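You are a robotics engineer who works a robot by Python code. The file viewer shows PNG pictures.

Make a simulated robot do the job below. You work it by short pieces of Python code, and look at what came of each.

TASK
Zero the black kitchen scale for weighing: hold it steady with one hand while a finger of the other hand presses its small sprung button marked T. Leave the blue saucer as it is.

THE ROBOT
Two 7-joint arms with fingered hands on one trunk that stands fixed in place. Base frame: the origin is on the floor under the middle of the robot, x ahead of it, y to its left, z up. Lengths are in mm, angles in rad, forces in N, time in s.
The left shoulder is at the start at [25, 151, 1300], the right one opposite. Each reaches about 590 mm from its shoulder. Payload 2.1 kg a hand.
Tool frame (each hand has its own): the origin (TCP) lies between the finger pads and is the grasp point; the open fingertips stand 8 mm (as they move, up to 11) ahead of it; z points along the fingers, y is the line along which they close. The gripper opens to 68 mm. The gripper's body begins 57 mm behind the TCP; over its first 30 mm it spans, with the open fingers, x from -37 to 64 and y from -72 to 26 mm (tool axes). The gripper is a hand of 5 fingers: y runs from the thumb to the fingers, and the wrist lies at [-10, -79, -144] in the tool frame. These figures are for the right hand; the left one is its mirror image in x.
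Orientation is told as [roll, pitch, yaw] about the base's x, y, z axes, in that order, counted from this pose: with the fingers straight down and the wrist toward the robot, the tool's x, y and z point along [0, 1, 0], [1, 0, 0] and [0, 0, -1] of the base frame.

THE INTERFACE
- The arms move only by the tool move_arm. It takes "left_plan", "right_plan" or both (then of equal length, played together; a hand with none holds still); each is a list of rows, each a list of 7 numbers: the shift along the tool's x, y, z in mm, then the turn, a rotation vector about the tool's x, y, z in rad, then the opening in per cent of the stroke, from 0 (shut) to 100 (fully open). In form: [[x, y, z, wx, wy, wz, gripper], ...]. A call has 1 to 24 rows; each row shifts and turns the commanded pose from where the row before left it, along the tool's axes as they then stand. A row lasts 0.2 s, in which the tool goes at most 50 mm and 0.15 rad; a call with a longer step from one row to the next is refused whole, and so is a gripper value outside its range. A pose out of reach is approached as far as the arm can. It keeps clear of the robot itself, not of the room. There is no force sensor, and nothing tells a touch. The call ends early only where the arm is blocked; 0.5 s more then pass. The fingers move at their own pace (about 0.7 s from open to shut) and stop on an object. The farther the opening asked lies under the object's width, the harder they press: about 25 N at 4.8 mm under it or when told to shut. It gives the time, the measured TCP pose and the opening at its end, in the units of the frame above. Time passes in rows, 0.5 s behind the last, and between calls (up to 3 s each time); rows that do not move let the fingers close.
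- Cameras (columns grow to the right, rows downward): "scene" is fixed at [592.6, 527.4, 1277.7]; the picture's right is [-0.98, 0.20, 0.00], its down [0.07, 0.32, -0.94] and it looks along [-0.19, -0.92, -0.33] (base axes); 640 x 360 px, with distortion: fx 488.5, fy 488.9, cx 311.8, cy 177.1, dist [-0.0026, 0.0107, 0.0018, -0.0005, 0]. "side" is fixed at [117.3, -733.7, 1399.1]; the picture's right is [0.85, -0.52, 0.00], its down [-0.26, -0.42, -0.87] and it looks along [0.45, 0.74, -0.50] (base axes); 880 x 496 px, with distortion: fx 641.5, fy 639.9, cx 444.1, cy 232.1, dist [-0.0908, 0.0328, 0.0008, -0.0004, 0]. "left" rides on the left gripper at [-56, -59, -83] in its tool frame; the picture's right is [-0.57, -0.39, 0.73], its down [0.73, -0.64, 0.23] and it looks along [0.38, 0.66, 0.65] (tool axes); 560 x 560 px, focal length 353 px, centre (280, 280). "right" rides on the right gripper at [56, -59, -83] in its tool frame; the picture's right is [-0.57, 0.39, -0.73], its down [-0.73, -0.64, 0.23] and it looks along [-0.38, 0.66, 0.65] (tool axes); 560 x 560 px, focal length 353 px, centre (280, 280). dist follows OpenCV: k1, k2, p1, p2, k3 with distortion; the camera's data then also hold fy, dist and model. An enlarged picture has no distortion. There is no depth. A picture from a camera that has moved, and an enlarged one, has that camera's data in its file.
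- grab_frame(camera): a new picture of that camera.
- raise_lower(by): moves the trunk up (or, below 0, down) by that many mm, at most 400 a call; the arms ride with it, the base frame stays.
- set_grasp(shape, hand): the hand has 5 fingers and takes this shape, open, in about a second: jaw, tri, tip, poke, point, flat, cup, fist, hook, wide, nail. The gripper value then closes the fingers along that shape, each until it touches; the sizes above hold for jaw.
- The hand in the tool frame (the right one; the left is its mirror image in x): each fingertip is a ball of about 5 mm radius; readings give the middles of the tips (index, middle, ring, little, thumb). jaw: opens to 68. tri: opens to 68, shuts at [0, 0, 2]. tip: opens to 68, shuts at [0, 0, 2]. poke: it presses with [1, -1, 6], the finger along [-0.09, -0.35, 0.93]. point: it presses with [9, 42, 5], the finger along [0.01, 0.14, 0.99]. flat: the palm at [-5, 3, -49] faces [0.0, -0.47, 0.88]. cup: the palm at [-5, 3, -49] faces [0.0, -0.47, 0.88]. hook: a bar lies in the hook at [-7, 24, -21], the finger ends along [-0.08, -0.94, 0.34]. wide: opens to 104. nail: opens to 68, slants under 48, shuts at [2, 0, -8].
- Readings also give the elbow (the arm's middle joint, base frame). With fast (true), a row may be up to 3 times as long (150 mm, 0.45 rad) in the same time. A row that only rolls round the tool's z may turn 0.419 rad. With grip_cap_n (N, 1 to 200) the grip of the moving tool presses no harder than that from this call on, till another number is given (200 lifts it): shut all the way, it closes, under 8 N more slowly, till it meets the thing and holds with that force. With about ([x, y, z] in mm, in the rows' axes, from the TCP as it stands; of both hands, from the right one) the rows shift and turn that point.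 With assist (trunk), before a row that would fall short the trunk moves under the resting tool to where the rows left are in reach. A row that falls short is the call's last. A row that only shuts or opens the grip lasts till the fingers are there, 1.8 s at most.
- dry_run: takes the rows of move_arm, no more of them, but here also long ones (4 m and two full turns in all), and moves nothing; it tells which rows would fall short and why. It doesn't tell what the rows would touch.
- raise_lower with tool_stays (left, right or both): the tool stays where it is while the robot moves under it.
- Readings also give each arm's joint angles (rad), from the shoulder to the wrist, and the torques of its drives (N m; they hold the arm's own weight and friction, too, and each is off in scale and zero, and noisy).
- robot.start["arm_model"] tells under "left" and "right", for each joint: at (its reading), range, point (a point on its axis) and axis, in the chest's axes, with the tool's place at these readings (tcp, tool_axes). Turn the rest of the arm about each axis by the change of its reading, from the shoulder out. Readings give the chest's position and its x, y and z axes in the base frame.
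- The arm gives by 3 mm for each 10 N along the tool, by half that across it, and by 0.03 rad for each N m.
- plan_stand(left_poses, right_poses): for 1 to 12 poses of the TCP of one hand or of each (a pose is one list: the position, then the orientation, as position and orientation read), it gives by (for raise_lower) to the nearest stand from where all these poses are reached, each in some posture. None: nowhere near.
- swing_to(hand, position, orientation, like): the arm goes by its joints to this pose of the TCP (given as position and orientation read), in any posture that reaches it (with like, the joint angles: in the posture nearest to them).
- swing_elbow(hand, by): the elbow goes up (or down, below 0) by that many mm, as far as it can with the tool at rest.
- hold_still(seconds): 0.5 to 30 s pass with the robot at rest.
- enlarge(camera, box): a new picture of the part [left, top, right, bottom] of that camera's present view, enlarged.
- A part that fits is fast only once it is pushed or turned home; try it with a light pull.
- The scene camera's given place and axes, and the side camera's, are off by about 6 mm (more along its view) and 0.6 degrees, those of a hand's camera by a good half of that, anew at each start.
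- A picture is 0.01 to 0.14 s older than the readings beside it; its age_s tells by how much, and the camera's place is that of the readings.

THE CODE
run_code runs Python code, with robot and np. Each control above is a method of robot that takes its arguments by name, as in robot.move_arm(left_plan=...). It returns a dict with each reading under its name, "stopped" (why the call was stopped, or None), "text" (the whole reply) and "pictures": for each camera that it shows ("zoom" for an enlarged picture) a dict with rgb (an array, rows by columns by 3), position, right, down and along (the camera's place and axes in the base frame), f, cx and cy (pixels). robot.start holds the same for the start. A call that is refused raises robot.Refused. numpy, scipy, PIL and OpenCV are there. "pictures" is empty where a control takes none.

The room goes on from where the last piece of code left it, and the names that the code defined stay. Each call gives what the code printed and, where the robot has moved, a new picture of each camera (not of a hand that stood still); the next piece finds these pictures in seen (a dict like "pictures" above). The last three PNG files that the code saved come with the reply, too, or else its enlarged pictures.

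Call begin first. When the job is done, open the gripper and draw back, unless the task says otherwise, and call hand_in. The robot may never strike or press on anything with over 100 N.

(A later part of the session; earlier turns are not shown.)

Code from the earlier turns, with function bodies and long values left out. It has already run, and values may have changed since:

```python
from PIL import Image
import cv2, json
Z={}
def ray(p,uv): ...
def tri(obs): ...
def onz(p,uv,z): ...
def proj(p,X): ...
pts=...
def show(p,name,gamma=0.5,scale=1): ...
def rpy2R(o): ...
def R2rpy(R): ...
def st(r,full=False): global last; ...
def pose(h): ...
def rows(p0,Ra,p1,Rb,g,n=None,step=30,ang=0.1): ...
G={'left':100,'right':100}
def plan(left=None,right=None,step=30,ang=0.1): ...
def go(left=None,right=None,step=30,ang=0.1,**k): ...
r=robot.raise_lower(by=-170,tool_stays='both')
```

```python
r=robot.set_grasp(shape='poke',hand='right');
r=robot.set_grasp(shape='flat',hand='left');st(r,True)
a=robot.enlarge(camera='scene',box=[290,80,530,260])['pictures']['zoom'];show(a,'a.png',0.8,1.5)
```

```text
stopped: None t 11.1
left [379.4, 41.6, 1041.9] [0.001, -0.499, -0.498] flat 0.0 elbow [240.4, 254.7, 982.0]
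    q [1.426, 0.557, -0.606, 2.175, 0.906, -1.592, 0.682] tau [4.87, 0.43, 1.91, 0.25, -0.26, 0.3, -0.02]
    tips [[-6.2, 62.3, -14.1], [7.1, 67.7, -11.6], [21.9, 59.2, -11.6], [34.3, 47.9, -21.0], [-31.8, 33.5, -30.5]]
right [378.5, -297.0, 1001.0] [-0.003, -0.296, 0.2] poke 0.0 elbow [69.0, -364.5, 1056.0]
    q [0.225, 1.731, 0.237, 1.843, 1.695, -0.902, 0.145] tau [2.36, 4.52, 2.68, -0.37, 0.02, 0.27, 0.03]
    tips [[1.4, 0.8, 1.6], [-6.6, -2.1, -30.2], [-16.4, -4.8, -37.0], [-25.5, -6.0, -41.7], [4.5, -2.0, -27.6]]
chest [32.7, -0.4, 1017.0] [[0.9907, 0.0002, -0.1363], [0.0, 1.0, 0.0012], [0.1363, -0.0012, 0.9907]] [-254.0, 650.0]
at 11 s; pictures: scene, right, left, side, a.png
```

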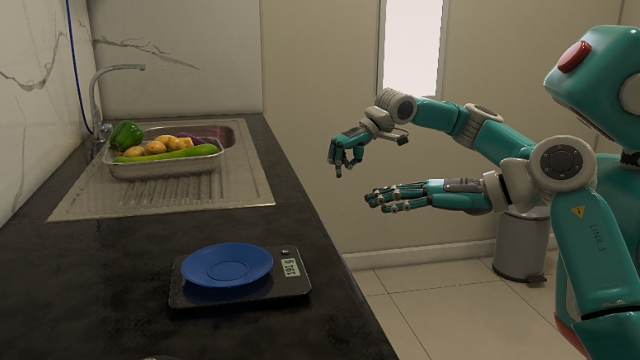

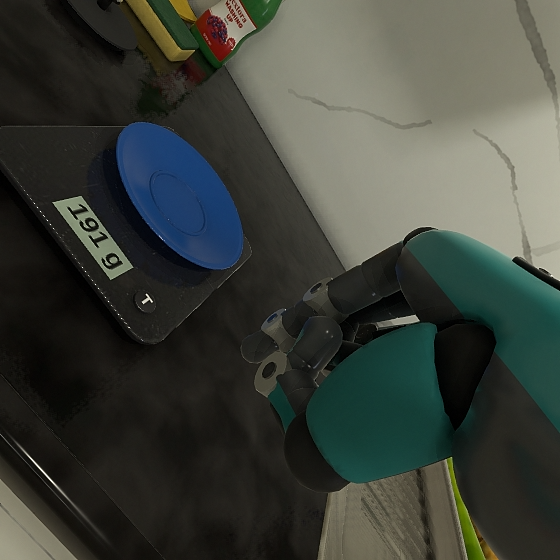

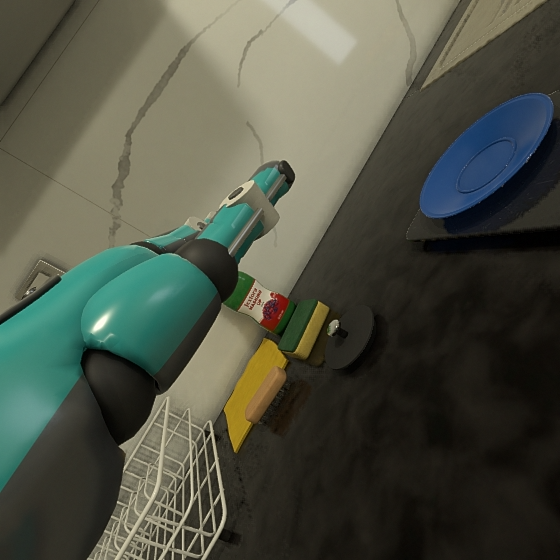

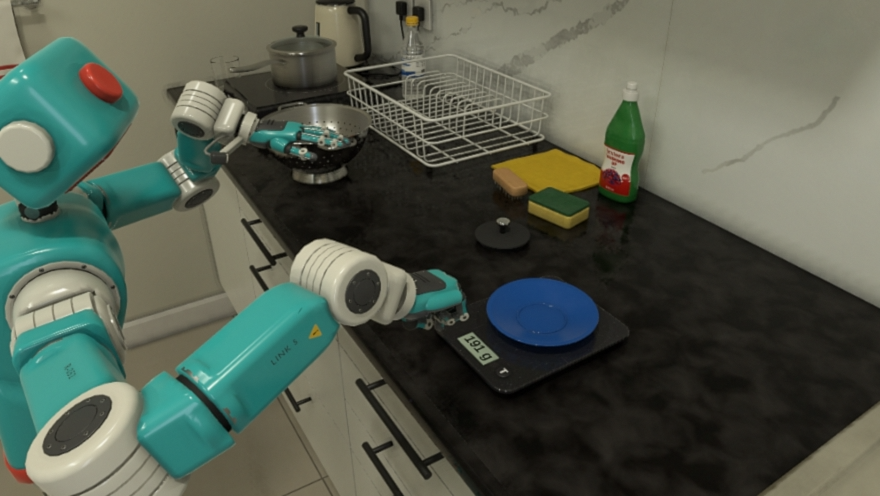

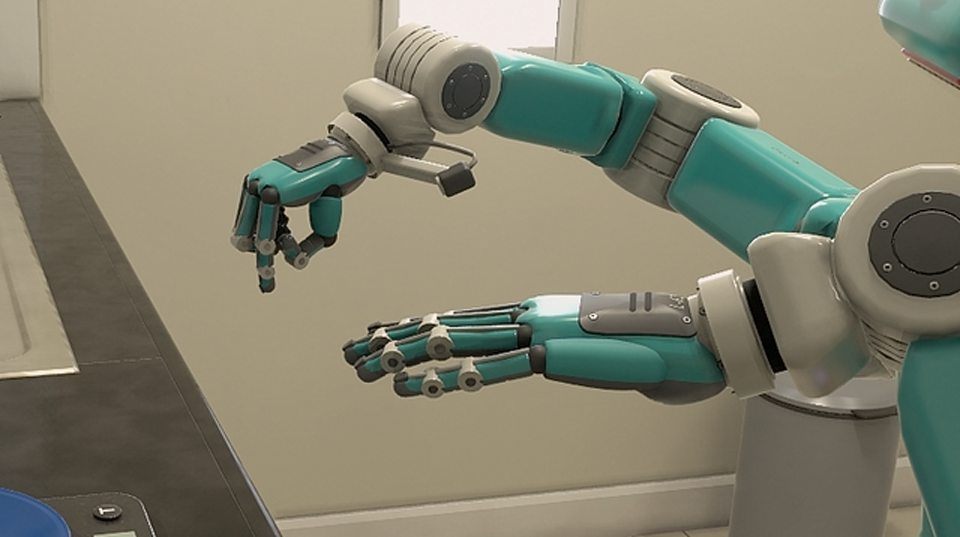

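```python
def tips(h):
    p,R=pose(h);return p+np.array(last[h+'_fingertips'])@R.T
oL=[0,-0.05,-0.75]
RL=rpy2R(oL)
tl=np.array(last['left_fingertips'])
def Lpos(mid): return np.array(mid,float)-RL@tl[1]
print(Lpos([490,-160,872])+tl@RL.T)
pl=plan(left=(Lpos([490,-160,912]),oL));print(robot.dry_run(**pl)['text'])
pl2=plan(left=(Lpos([490,-160,866]),oL));print(robot.dry_run(**pl2)['text'])
```

```text
[[ 476.9 -166.   874.2]
 [ 490.  -160.   872. ]
 [ 493.9 -143.4  871.6]
 [ 493.7 -126.3  880.4]
 [ 437.8 -164.5  889.2]]
every row is in reach
left fingertips at the last pose, as now bent (base frame): [[475.0, -167.0, 914.0], [489.0, -161.0, 912.0], [493.0, -146.0, 912.0], [493.0, -127.0, 921.0], [437.0, -166.0, 929.0]]
every row is in reach
left fingertips at the last pose, as now bent (base frame): [[475.0, -167.0, 868.0], [489.0, -161.0, 866.0], [493.0, -146.0, 866.0], [493.0, -127.0, 875.0], [437.0, -166.0, 883.0]]
at 11 s; pictures: scene, side
```

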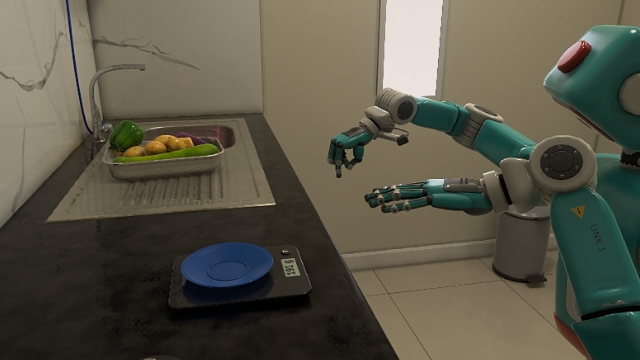

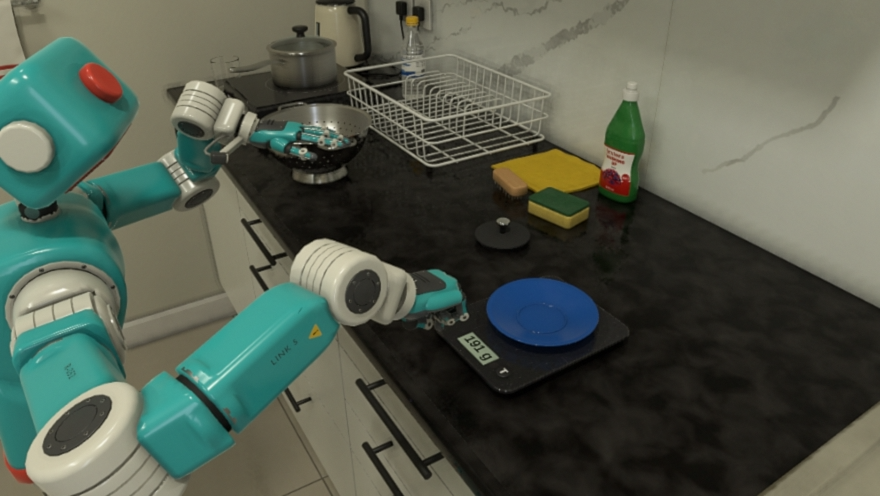

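```python
r=go(left=(Lpos([490,-160,912]),oL),step=20)
print(tips('left'))
Z['left3']=robot.grab_frame(camera='left')['pictures']['left']
a=robot.enlarge(camera='scene',box=[230,190,400,320])['pictures']['zoom'];show(a,'a.png',0.7,1.5)
```

```text
stopped: None t 14.6
left [434.0, -119.1, 896.8] [0.003, -0.054, -0.749] flat 0.0 elbow [263.5, 108.1, 979.1]
    q [1.492, -0.089, -1.075, 1.127, 0.906, -1.251, 0.33] tau [5.98, -0.23, 2.05, 1.43, -0.11, 0.23, -0.01]
right [378.6, -297.1, 1001.0] [-0.003, -0.296, 0.2] poke 0.0 elbow [69.0, -364.5, 1056.0]
    q [0.229, 1.742, 0.243, 1.843, 1.702, -0.908, 0.15] tau [2.33, 4.69, 2.72, -0.37, 0.03, 0.28, 0.04]
chest [36.1, -1.0, 1015.2] [[0.9904, 0.0003, -0.1384], [0.0, 1.0, 0.0024], [0.1384, -0.0024, 0.9904]] [-254.0, 650.0]
  !! left joints allow a turn about the tool's z of: [0.698, -1.047]
[[ 475.2 -168.6  917.5]
 [ 489.9 -161.5  913.5]
 [ 495.  -147.4  916.1]
 [ 495.  -125.8  924.4]
 [ 442.8 -163.2  929.3]]
at 15 s; pictures: scene, left, side, a.png
```

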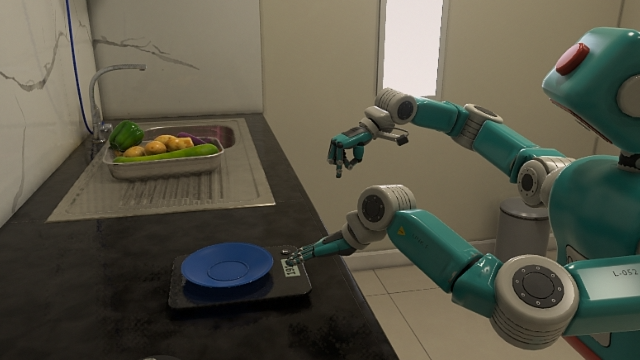

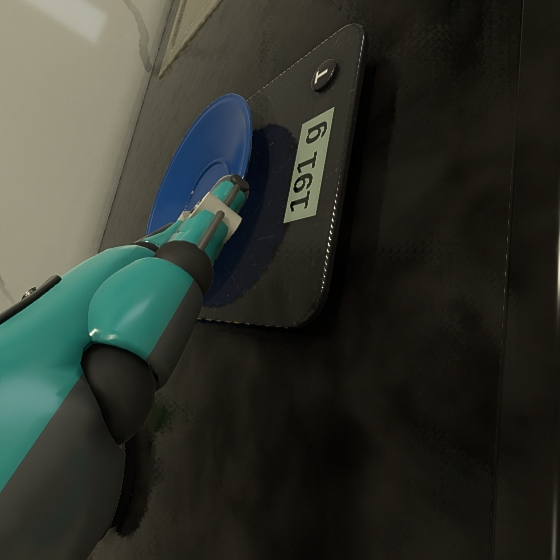

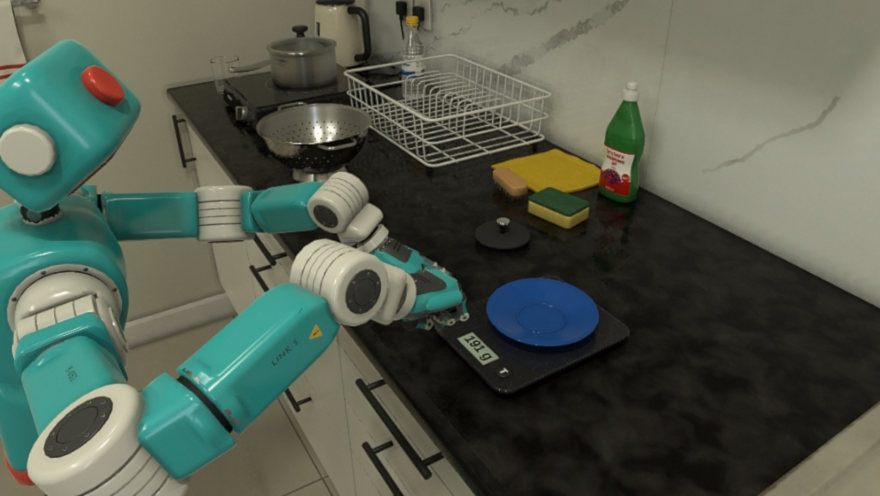

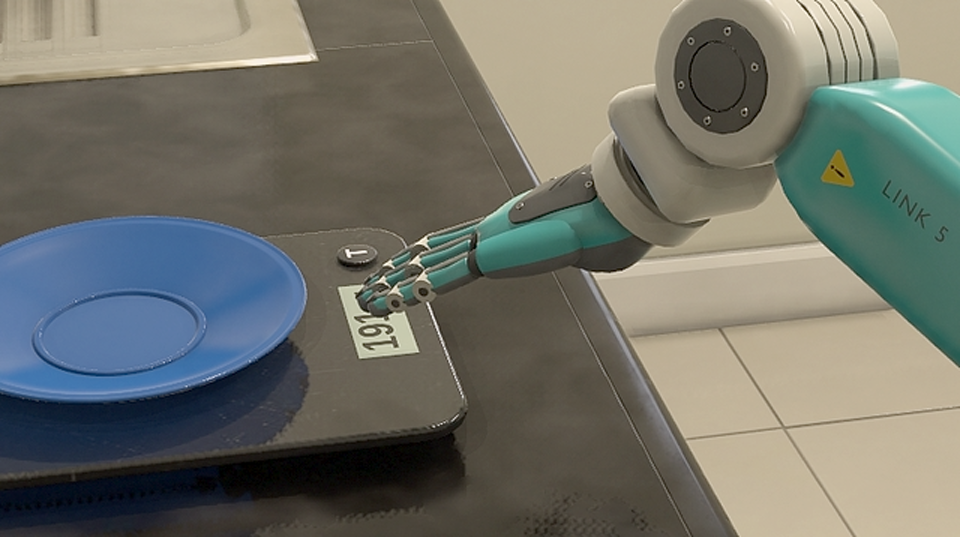

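```python
Z['left3']=robot.enlarge(camera='left',box=[220,45,410,235])['pictures']['zoom'];show(Z['left3'],'a.png',0.7,1.5)
oR=[0,-0.3,0.3];RR=rpy2R(oR)
tr=np.array([1.4,0.8,1.6])
def Rpos(tip): return np.array(tip,float)-RR@tr
pl=plan(right=(Rpos([483,-274,912]),oR));print(robot.dry_run(**pl)['text'])
r=go(right=(Rpos([483,-274,912]),oR),step=20);print(tips('right'))
Z['right3']=robot.grab_frame(camera='right')['pictures']['right']
```

```text
every row is in reach
right fingertips at the last pose, as now bent (base frame): [[484.0, -274.0, 912.0], [474.0, -285.0, 943.0], [473.0, -297.0, 946.0], [473.0, -305.0, 951.0], [472.0, -275.0, 939.0]]
stopped: None t 16.5
left [434.1, -119.2, 896.8] [0.003, -0.055, -0.749] flat 0.0 elbow [263.5, 108.1, 979.1]
    q [1.492, -0.087, -1.077, 1.133, 0.904, -1.255, 0.333] tau [6.12, -0.27, 2.1, 1.33, -0.09, 0.26, -0.04]
right [485.8, -274.7, 916.5] [-0.002, -0.304, 0.301] poke 0.0 elbow [169.1, -324.2, 1067.9]
    q [-0.848, 2.135, 0.737, 1.34, 2.227, -0.408, -0.344] tau [5.29, 1.8, 2.24, -0.56, 0.05, 0.33, 0.08]
chest [35.6, -2.6, 1014.2] [[0.9903, 0.0003, -0.1392], [0.0, 1.0, 0.0021], [0.1392, -0.0021, 0.9903]] [-254.0, 650.0]
  !! right joints allow a turn about the tool's z of: [0.0, -0.698]
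[[ 486.6 -273.   915.2]
 [ 477.2 -284.2  944.7]
 [ 475.9 -295.3  950.5]
 [ 475.9 -304.4  954.5]
 [ 474.7 -273.4  942.2]]
at 17 s; pictures: scene, right, side, a.png
```

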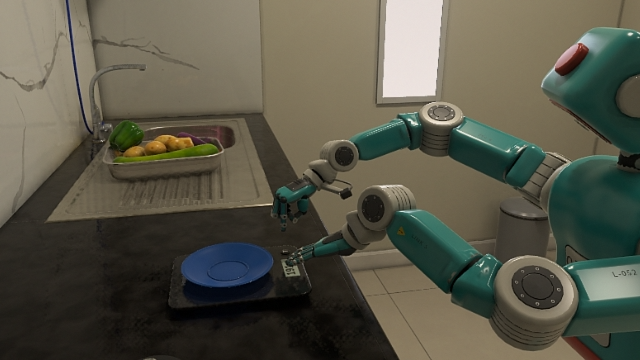

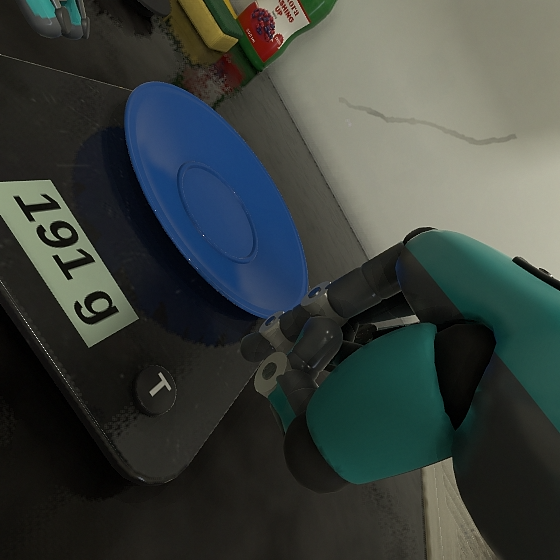

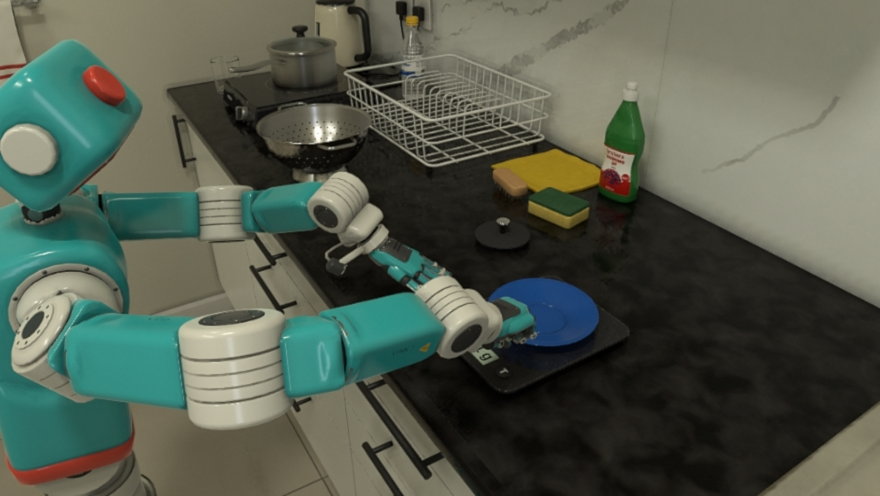

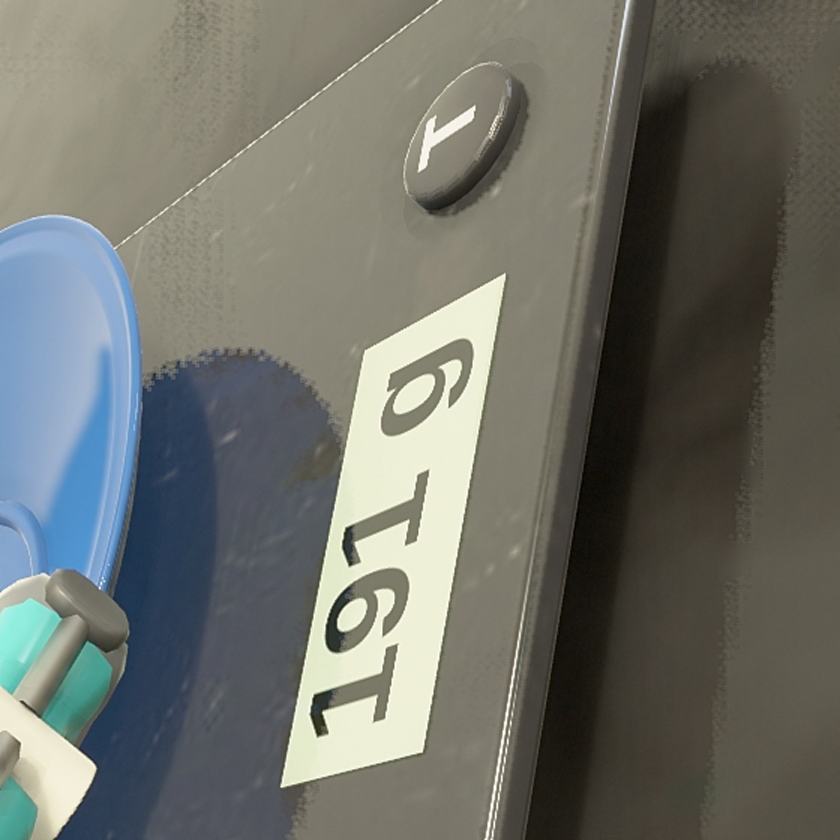

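```python
f=lambda u,v:((u+.5)/1.5-.5,(v+.5)/1.5-.5)
pts['T']['left3']=f(457,133);pts['dTL']['left3']=f(281,787);pts['dBL']['left3']=f(424,753);pts['dBR']['left3']=f(505,274);pts['dTR']['left3']=f(364,348)
pts['T']['right3']=(157,389);pts['dTL']['right3']=(50,180);pts['dBR']['right3']=(88,347);pts['dTR']['right3']=(138,318)
for n in ['T','dTL','dBL','dBR','dTR']:
    o=pts[n]
    print(n,*tri([(Z[k],uv) for k,uv in o.items() if k!='scene']))
    if 'right3' in o: print('    near',*tri([(Z[k],o[k]) for k in('left3','right3')]))
a=robot.enlarge(camera='left',box=[200,0,400,200])['pictures']['zoom']
b=robot.enlarge(camera='right',box=[100,290,300,490])['pictures']['zoom']
def mark(p,Xs,name,gamma=0.6,scale=1.5):
    im=(255*(p['rgb']/255.)**gamma).astype(np.uint8)
    im=cv2.resize(im,None,fx=scale,fy=scale,interpolation=cv2.INTER_CUBIC)
    for X in Xs:
        u,v=(proj(p,X)+.5)*scale-.5
        if abs(u)<5000 and abs(v)<5000: cv2.drawMarker(im,(int(round(u)),int(round(v))),(255,0,0),cv2.MARKER_CROSS,10,1)
    Image.fromarray(im).save(name)
mark(a,[tips('right')[0],[483,-274,870]],'a.png');mark(b,[tips('right')[0],[483,-274,870]],'b.png')
```

```text
T [ 484.9 -273.6  867.2] [1.7 2.5 1.1 2.2 0.9]
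    near [ 487.6 -275.3  863.3] [0. 0.]
dTL [ 496.8 -187.   864.9] [0.2 3.  1.8 0.6 2.4 1.7]
    near [ 497.7 -184.8  864.3] [0.1 0.1]
dBL [ 473.3 -187.1  864.2] [0.6 3.  1.9 0.5 2.3]
dBR [ 473.2 -248.1  864.8] [1.2 2.7 0.5 1.6 1.1]
    near [ 473.7 -247.5  863.1] [0.3 0.3]
dTR [ 496.5 -248.2  865.6] [1.  3.  2.  0.8 2.1 0.6]
    near [ 498.4 -247.7  863.6] [0. 0.]
at 17 s; pictures: a.png, b.png
```

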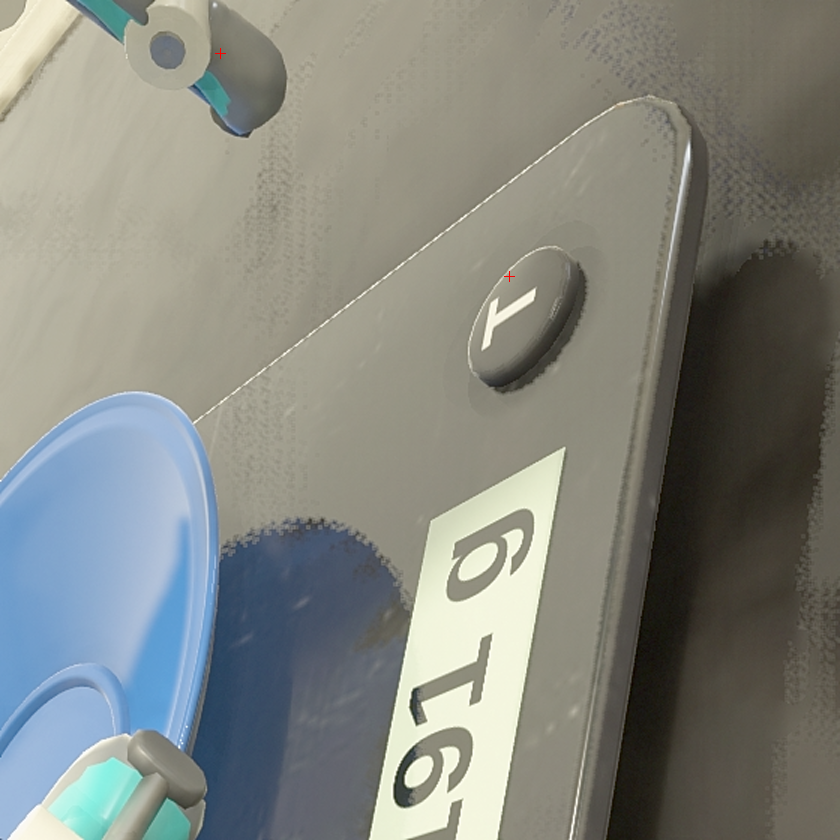

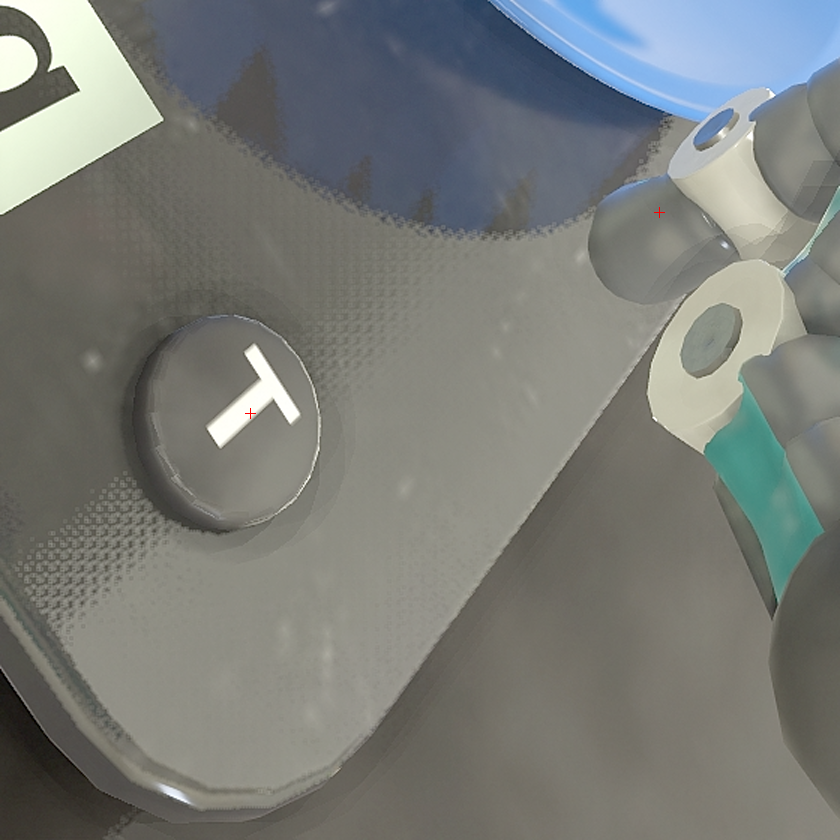

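```python
Xt,e=tri([(a,f(248,90)),(b,f(648,243))]);Xb,e2=tri([(a,f(522,310)),(b,f(236,418))])
print(Xt,e,Xb,e2,'tip reading',tips('right')[0],'button rel',Xb-Xt, 'in robot terms',tips('right')[0]+Xb-Xt)
def shift(h,d,n=None,step=10,**k):
    p,R=pose(h);return go(**{h:(p+np.array(d,float),None)},step=step,**k)
r=shift('left',[0,0,-32]);print(tips('left'))
c=robot.enlarge(camera='scene',box=[245,240,351,300])['pictures']['zoom'];show(c,'a.png',0.7,1.5)
d=robot.enlarge(camera='right',box=[0,0,200,200])['pictures']['zoom'];mark(d,tips('left'),'b.png')
```

```text
[ 491.3 -276.5  909. ] [0.5 0.5] [ 486.4 -275.   864. ] [0.1 0.1] tip reading [ 486.6 -273.   915.2] button rel [ -4.9   1.5 -45. ] in robot terms [ 481.7 -271.5  870.2]
stopped: None t 17.8
left [434.5, -120.9, 865.6] [0.003, -0.059, -0.75] flat 0.0 elbow [263.2, 117.0, 972.5]
    q [1.48, -0.044, -1.241, 1.148, 0.953, -1.119, 0.401] tau [5.87, -0.21, 2.18, 1.27, -0.16, 0.17, 0.01]
right [485.6, -274.5, 916.2] [0.0, -0.304, 0.301] poke 0.0 elbow [168.8, -325.2, 1069.2]
    q [-0.86, 2.135, 0.738, 1.34, 2.229, -0.401, -0.346] tau [5.12, 2.25, 2.46, -0.79, 0.09, 0.24, 0.04]
chest [35.0, -2.4, 1017.7] [[0.9905, 0.0003, -0.1376], [0.0, 1.0, 0.0021], [0.1376, -0.0021, 0.9905]] [-254.0, 650.0]
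  !! left joints allow a turn about the tool's z of: [0.698, -1.047]
[[ 475.5 -170.4  886.6]
 [ 490.3 -163.3  882.7]
 [ 495.4 -149.2  885.3]
 [ 495.3 -127.5  893.5]
 [ 443.2 -164.9  898.3]]
at 18 s; pictures: scene, left, side, a.png, b.png
```

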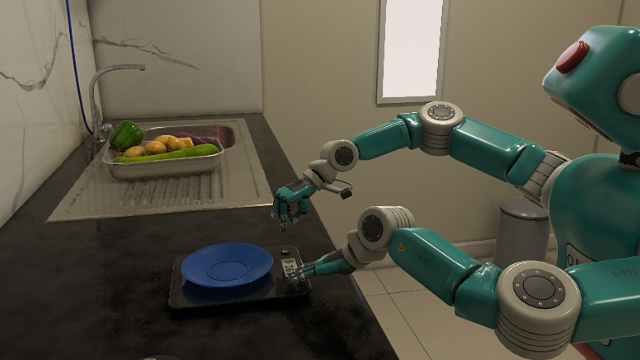

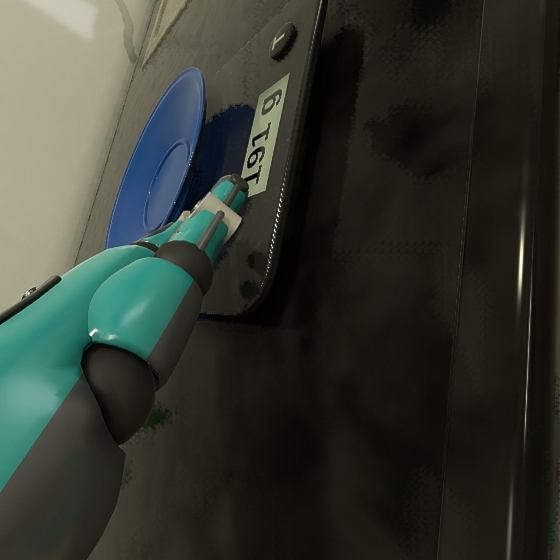

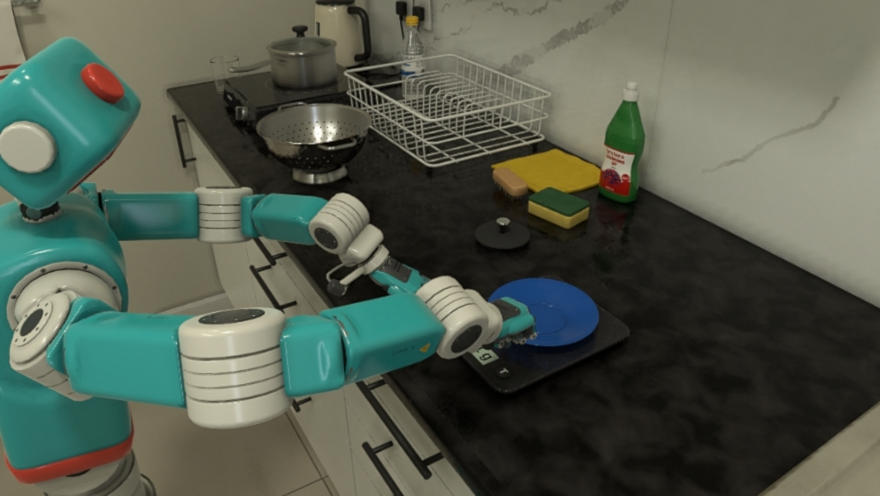

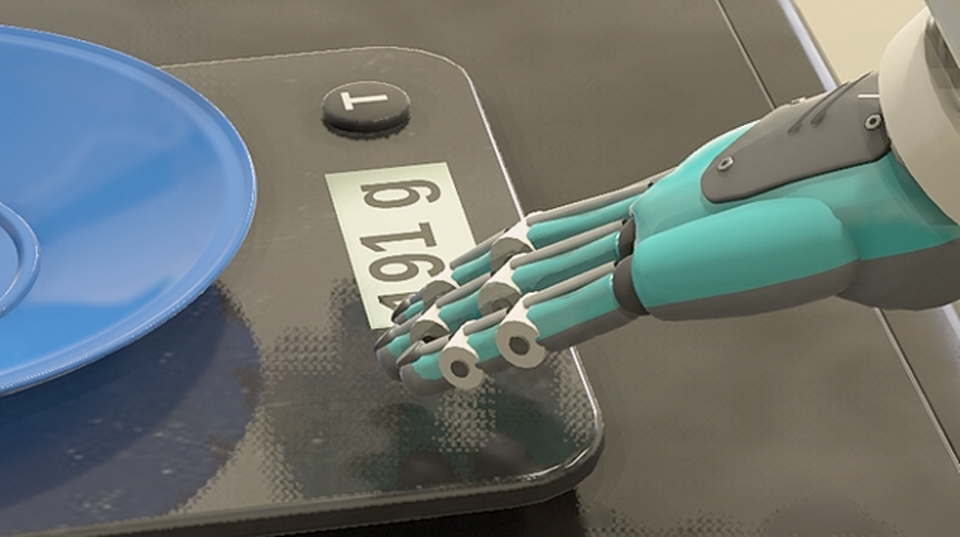

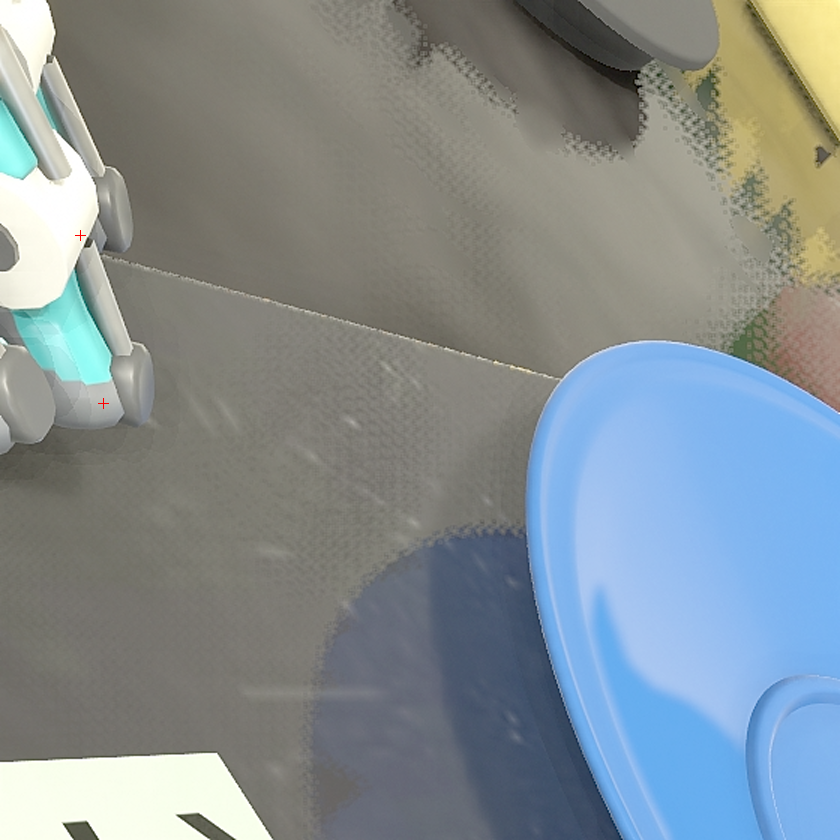

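```python
def nudge(h,d,n=1):
    global last
    p,R=pose(h);v=R.T@np.array(d,float)/n
    r=robot.move_arm(**{h+'_plan':[[*map(float,v),0,0,0,G[h]]]*n});last=r
    np.set_printoptions(precision=1,suppress=True)
    print(h,d,r['stopped'],r[h+'_position'],r[h+'_orientation'],'tau',r[h+'_joint torques'],'tipz',tips(h)[:,2],'rel',np.array(r[h+'_fingertips'])[:3].tolist(),'chestz',r['chest position'][2])
    return r
ims=[]
for dz in [-5,-3,-2,-2]:
    r=nudge('left',[0,0,dz]);ims.append(robot.grab_frame(camera='right')['pictures']['right']['rgb'][60:380,0:200])
Image.fromarray((255*(np.hstack(ims)/255.)**0.6).astype(np.uint8)).resize((1200,480)).save('a.png')
c=robot.enlarge(camera='scene',box=[245,250,351,310])['pictures']['zoom'];show(c,'b.png',0.7,1.5)
```

```text
left [0, 0, -5] None [435.2, -119.5, 861.0] [0.002, -0.057, -0.749] tau [5.96, -0.93, 2.23, 0.86, -0.1, 0.29, -0.06] tipz [881.9 877.9 880.5 888.7 893.7] rel [[-8.2, 64.9, -17.2], [7.0, 70.6, -12.9], [20.9, 64.9, -15.8]] chestz 1017.7
left [0, 0, -3] None [436.1, -120.3, 858.3] [0.002, -0.055, -0.752] tau [6.31, -0.63, 2.47, 0.72, -0.09, 0.2, -0.07] tipz [879.  875.1 877.7 885.9 890.9] rel [[-8.2, 64.9, -17.2], [7.0, 70.6, -12.9], [20.9, 64.9, -15.8]] chestz 1015.0
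left [0, 0, -2] None [435.3, -121.8, 855.8] [0.003, -0.055, -0.752] tau [5.81, -0.89, 2.3, 0.74, -0.04, 0.32, -0.06] tipz [876.5 872.6 875.2 883.5 888.4] rel [[-8.2, 64.9, -17.2], [7.0, 70.6, -12.9], [20.9, 64.9, -15.8]] chestz 1015.0
left [0, 0, -2] None [434.4, -120.8, 853.9] [0.004, -0.056, -0.751] tau [5.67, -0.86, 2.27, 0.6, -0.04, 0.25, -0.06] tipz [874.7 872.6 873.4 881.6 886.5] rel [[-8.2, 64.9, -17.2], [6.7, 71.2, -14.7], [20.9, 64.9, -15.8]] chestz 1013.3
at 20 s; pictures: scene, left, side, a.png, b.png
```

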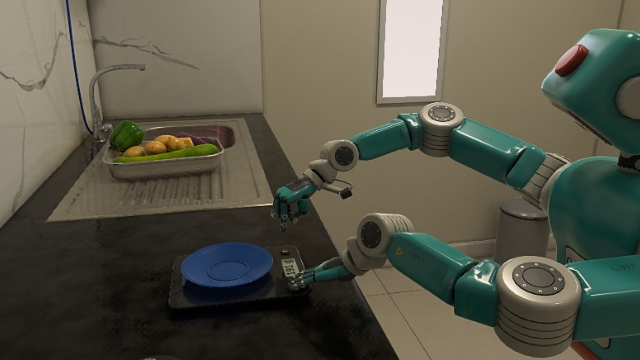

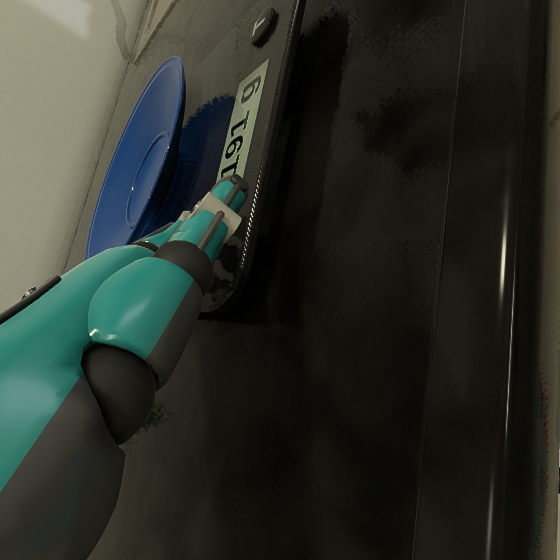

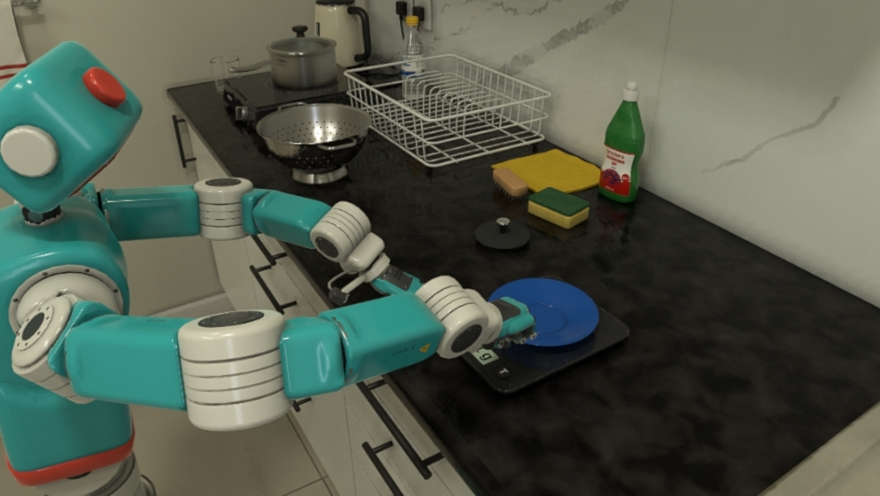

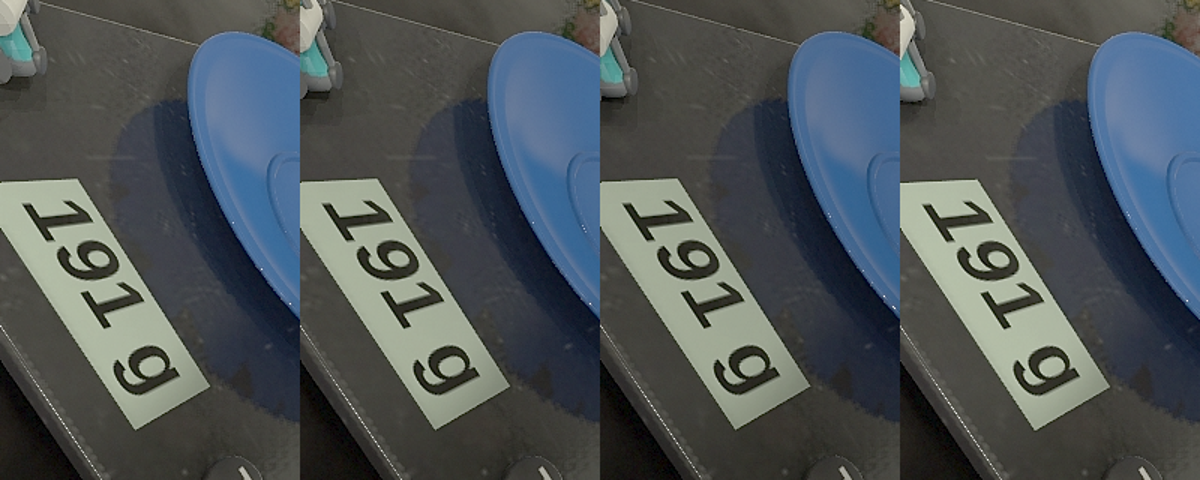

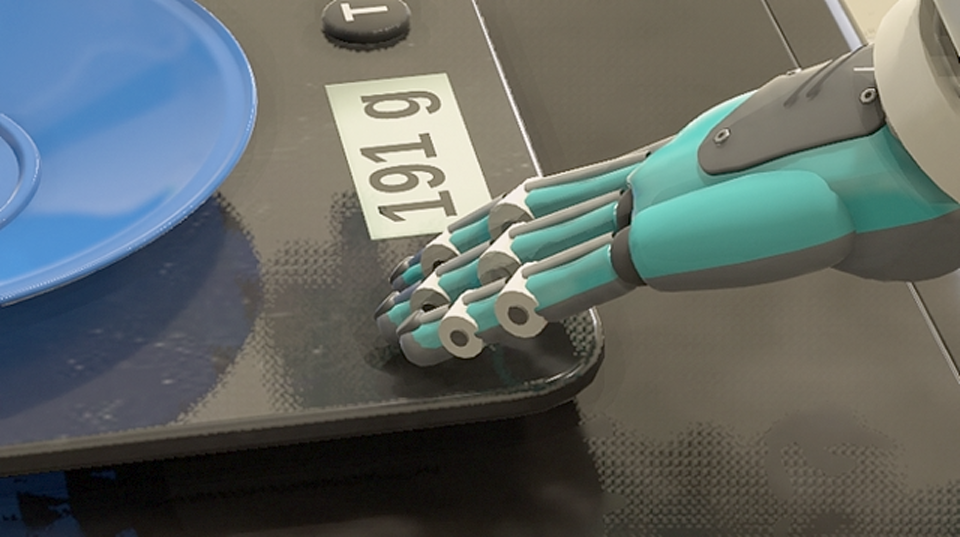

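```python
ims=[]
for dz in [-2,-2]:
    r=nudge('left',[0,0,dz]);ims.append(robot.grab_frame(camera='right')['pictures']['right']['rgb'][60:380,0:200])
r=robot.hold_still(seconds=1.5);st(r,True);ims.append(robot.grab_frame(camera='right')['pictures']['right']['rgb'][60:380,0:200])
Image.fromarray((255*(np.hstack(ims)/255.)**0.6).astype(np.uint8)).resize((900,480)).save('a.png')
c=robot.enlarge(camera='scene',box=[245,250,351,310])['pictures']['zoom'];show(c,'b.png',0.7,1.5)
```

```text
left [0, 0, -2] None [434.3, -120.8, 852.3] [0.004, -0.058, -0.751] tau [5.29, -0.37, 1.82, 0.27, 0.0, 0.05, -0.08] tipz [873.2 870.9 871.9 880.1 885. ] rel [[-8.2, 64.9, -17.2], [6.9, 72.4, -14.4], [20.9, 64.9, -15.8]] chestz 1015.6
left [0, 0, -2] None [436.5, -121.3, 851.1] [0.002, -0.065, -0.751] tau [4.73, 0.3, 1.1, 0.5, 0.07, -0.27, -0.01] tipz [871.2 871.  872.7 879.2 884.1] rel [[-7.8, 64.0, -16.0], [7.0, 71.8, -15.3], [21.2, 64.3, -17.4]] chestz 1015.6
stopped: None t 23.0
left [436.2, -120.8, 849.9] [0.004, -0.07, -0.752] flat 63.6 elbow [267.4, 121.8, 988.7]
    q [1.576, -0.023, -1.477, 1.121, 1.1, -0.946, 0.478] tau [3.85, 0.08, 0.55, 0.14, 0.12, -0.61, 0.02]
    tips [[-7.7, 64.7, -18.2], [7.4, 71.1, -14.9], [21.5, 64.9, -16.4], [36.7, 50.6, -24.8], [-26.2, 38.2, -30.6]]
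right [484.9, -276.2, 915.1] [0.0, -0.304, 0.301] poke 0.0 elbow [172.0, -328.3, 1070.0]
    q [-0.866, 2.138, 0.744, 1.333, 2.232, -0.405, -0.351] tau [5.15, 2.02, 2.33, -0.63, 0.08, 0.25, 0.06]
    tips [[1.4, 0.8, 1.6], [-6.6, -2.1, -30.2], [-16.8, -4.7, -37.1], [-25.5, -6.0, -41.7], [4.5, -2.0, -27.6]]
chest [33.8, -2.0, 1015.5] [[0.9906, 0.0002, -0.1366], [0.0, 1.0, 0.0018], [0.1366, -0.0018, 0.9906]] [-254.0, 650.0]
at 23 s; pictures: scene, left, side, a.png, b.png
```

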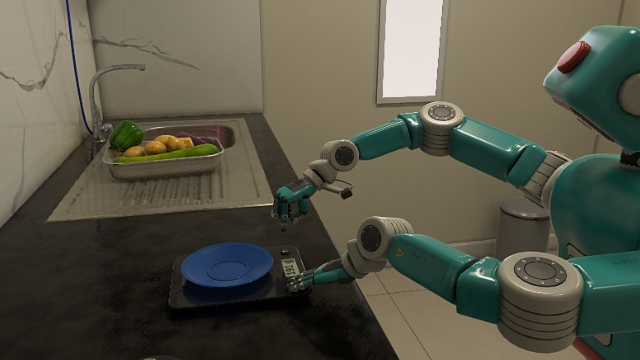

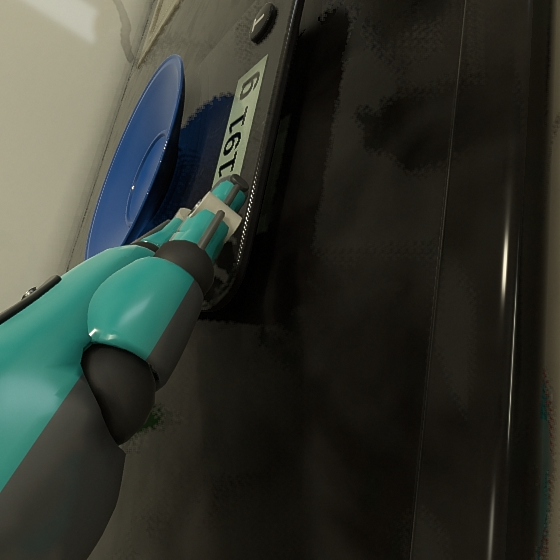

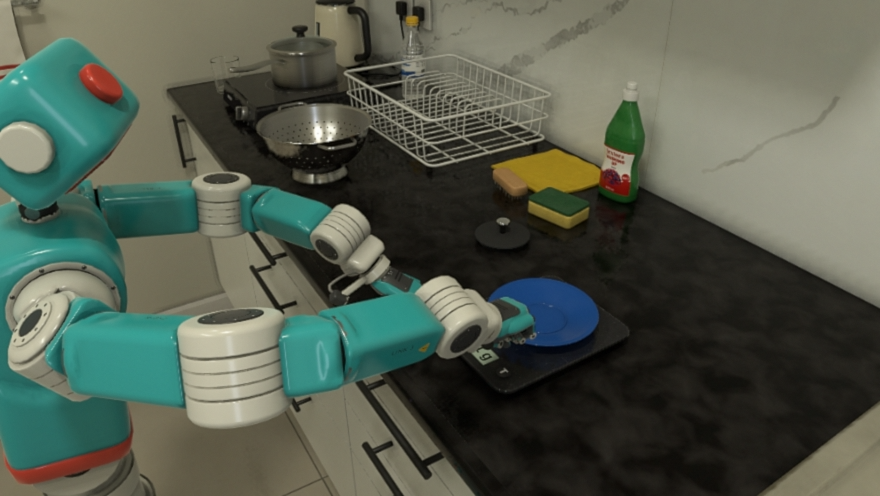

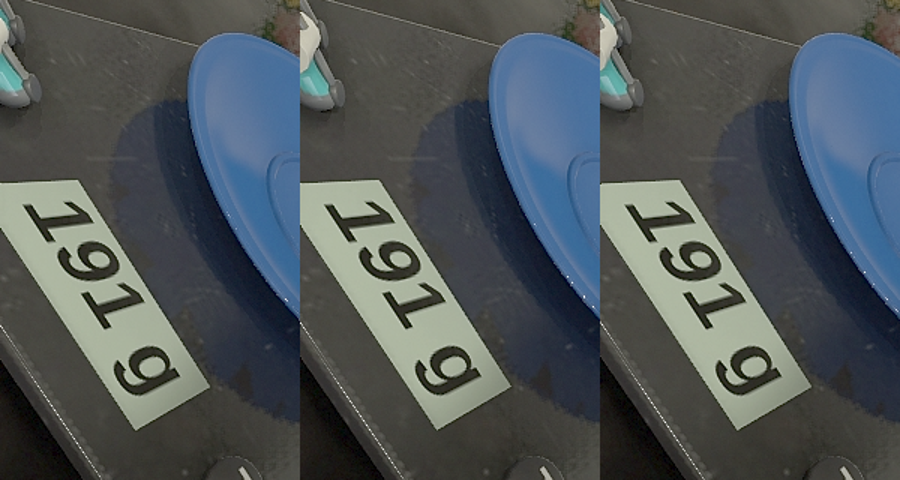

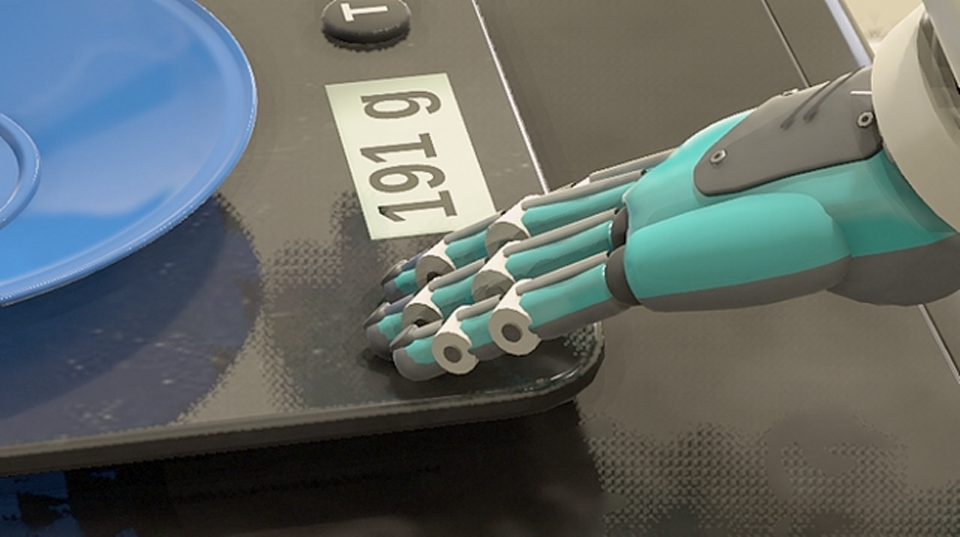

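```python
d=np.array([483,-272.5,885])-tips('right')[0]
r=nudge('right',d.round(1).tolist(),n=4);st(r);print(tips('right'))
a=robot.enlarge(camera='left',box=[200,0,320,120])['pictures']['zoom']
b=robot.enlarge(camera='right',box=[140,290,300,450])['pictures']['zoom']
c=robot.enlarge(camera='scene',box=[235,215,341,275])['pictures']['zoom']
mark(a,[],'a.png');mark(b,[],'b.png');show(c,'c.png',0.7,1.5)
```

```text
right [-2.7, 2.0, -28.8] None [480.2, -273.6, 886.1] [0.0, -0.304, 0.301] tau [5.56, 2.24, 2.39, -0.68, 0.06, 0.19, 0.04] tipz [884.8 914.3 920.1 924.1 911.8] rel [[1.4, 0.8, 1.6], [-6.6, -2.1, -30.2], [-16.8, -4.7, -37.1]] chestz 1015.5
stopped: None t 24.4
left [436.3, -121.1, 850.4] [0.005, -0.072, -0.752] flat 63.6 elbow [267.4, 121.8, 988.7]
    q [1.576, -0.021, -1.475, 1.122, 1.098, -0.944, 0.478] tau [3.42, 0.66, 0.23, -0.05, 0.27, -0.82, -0.02]
right [480.2, -273.6, 886.1] [0.0, -0.304, 0.301] poke 0.0 elbow [171.4, -327.2, 1059.0]
    q [-0.93, 2.117, 0.726, 1.381, 2.215, -0.307, -0.354] tau [5.56, 2.24, 2.39, -0.68, 0.06, 0.19, 0.04]
chest [33.8, -2.2, 1015.5] [[0.9906, 0.0002, -0.1366], [0.0, 1.0, 0.002], [0.1366, -0.002, 0.9906]] [-254.0, 650.0]
[[ 481.  -271.9  884.8]
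 [ 471.6 -283.2  914.3]
 [ 470.3 -294.3  920.1]
 [ 470.4 -303.4  924.1]
 [ 469.2 -272.3  911.8]]
at 24 s; pictures: scene, right, side, a.png, b.png, c.png
```

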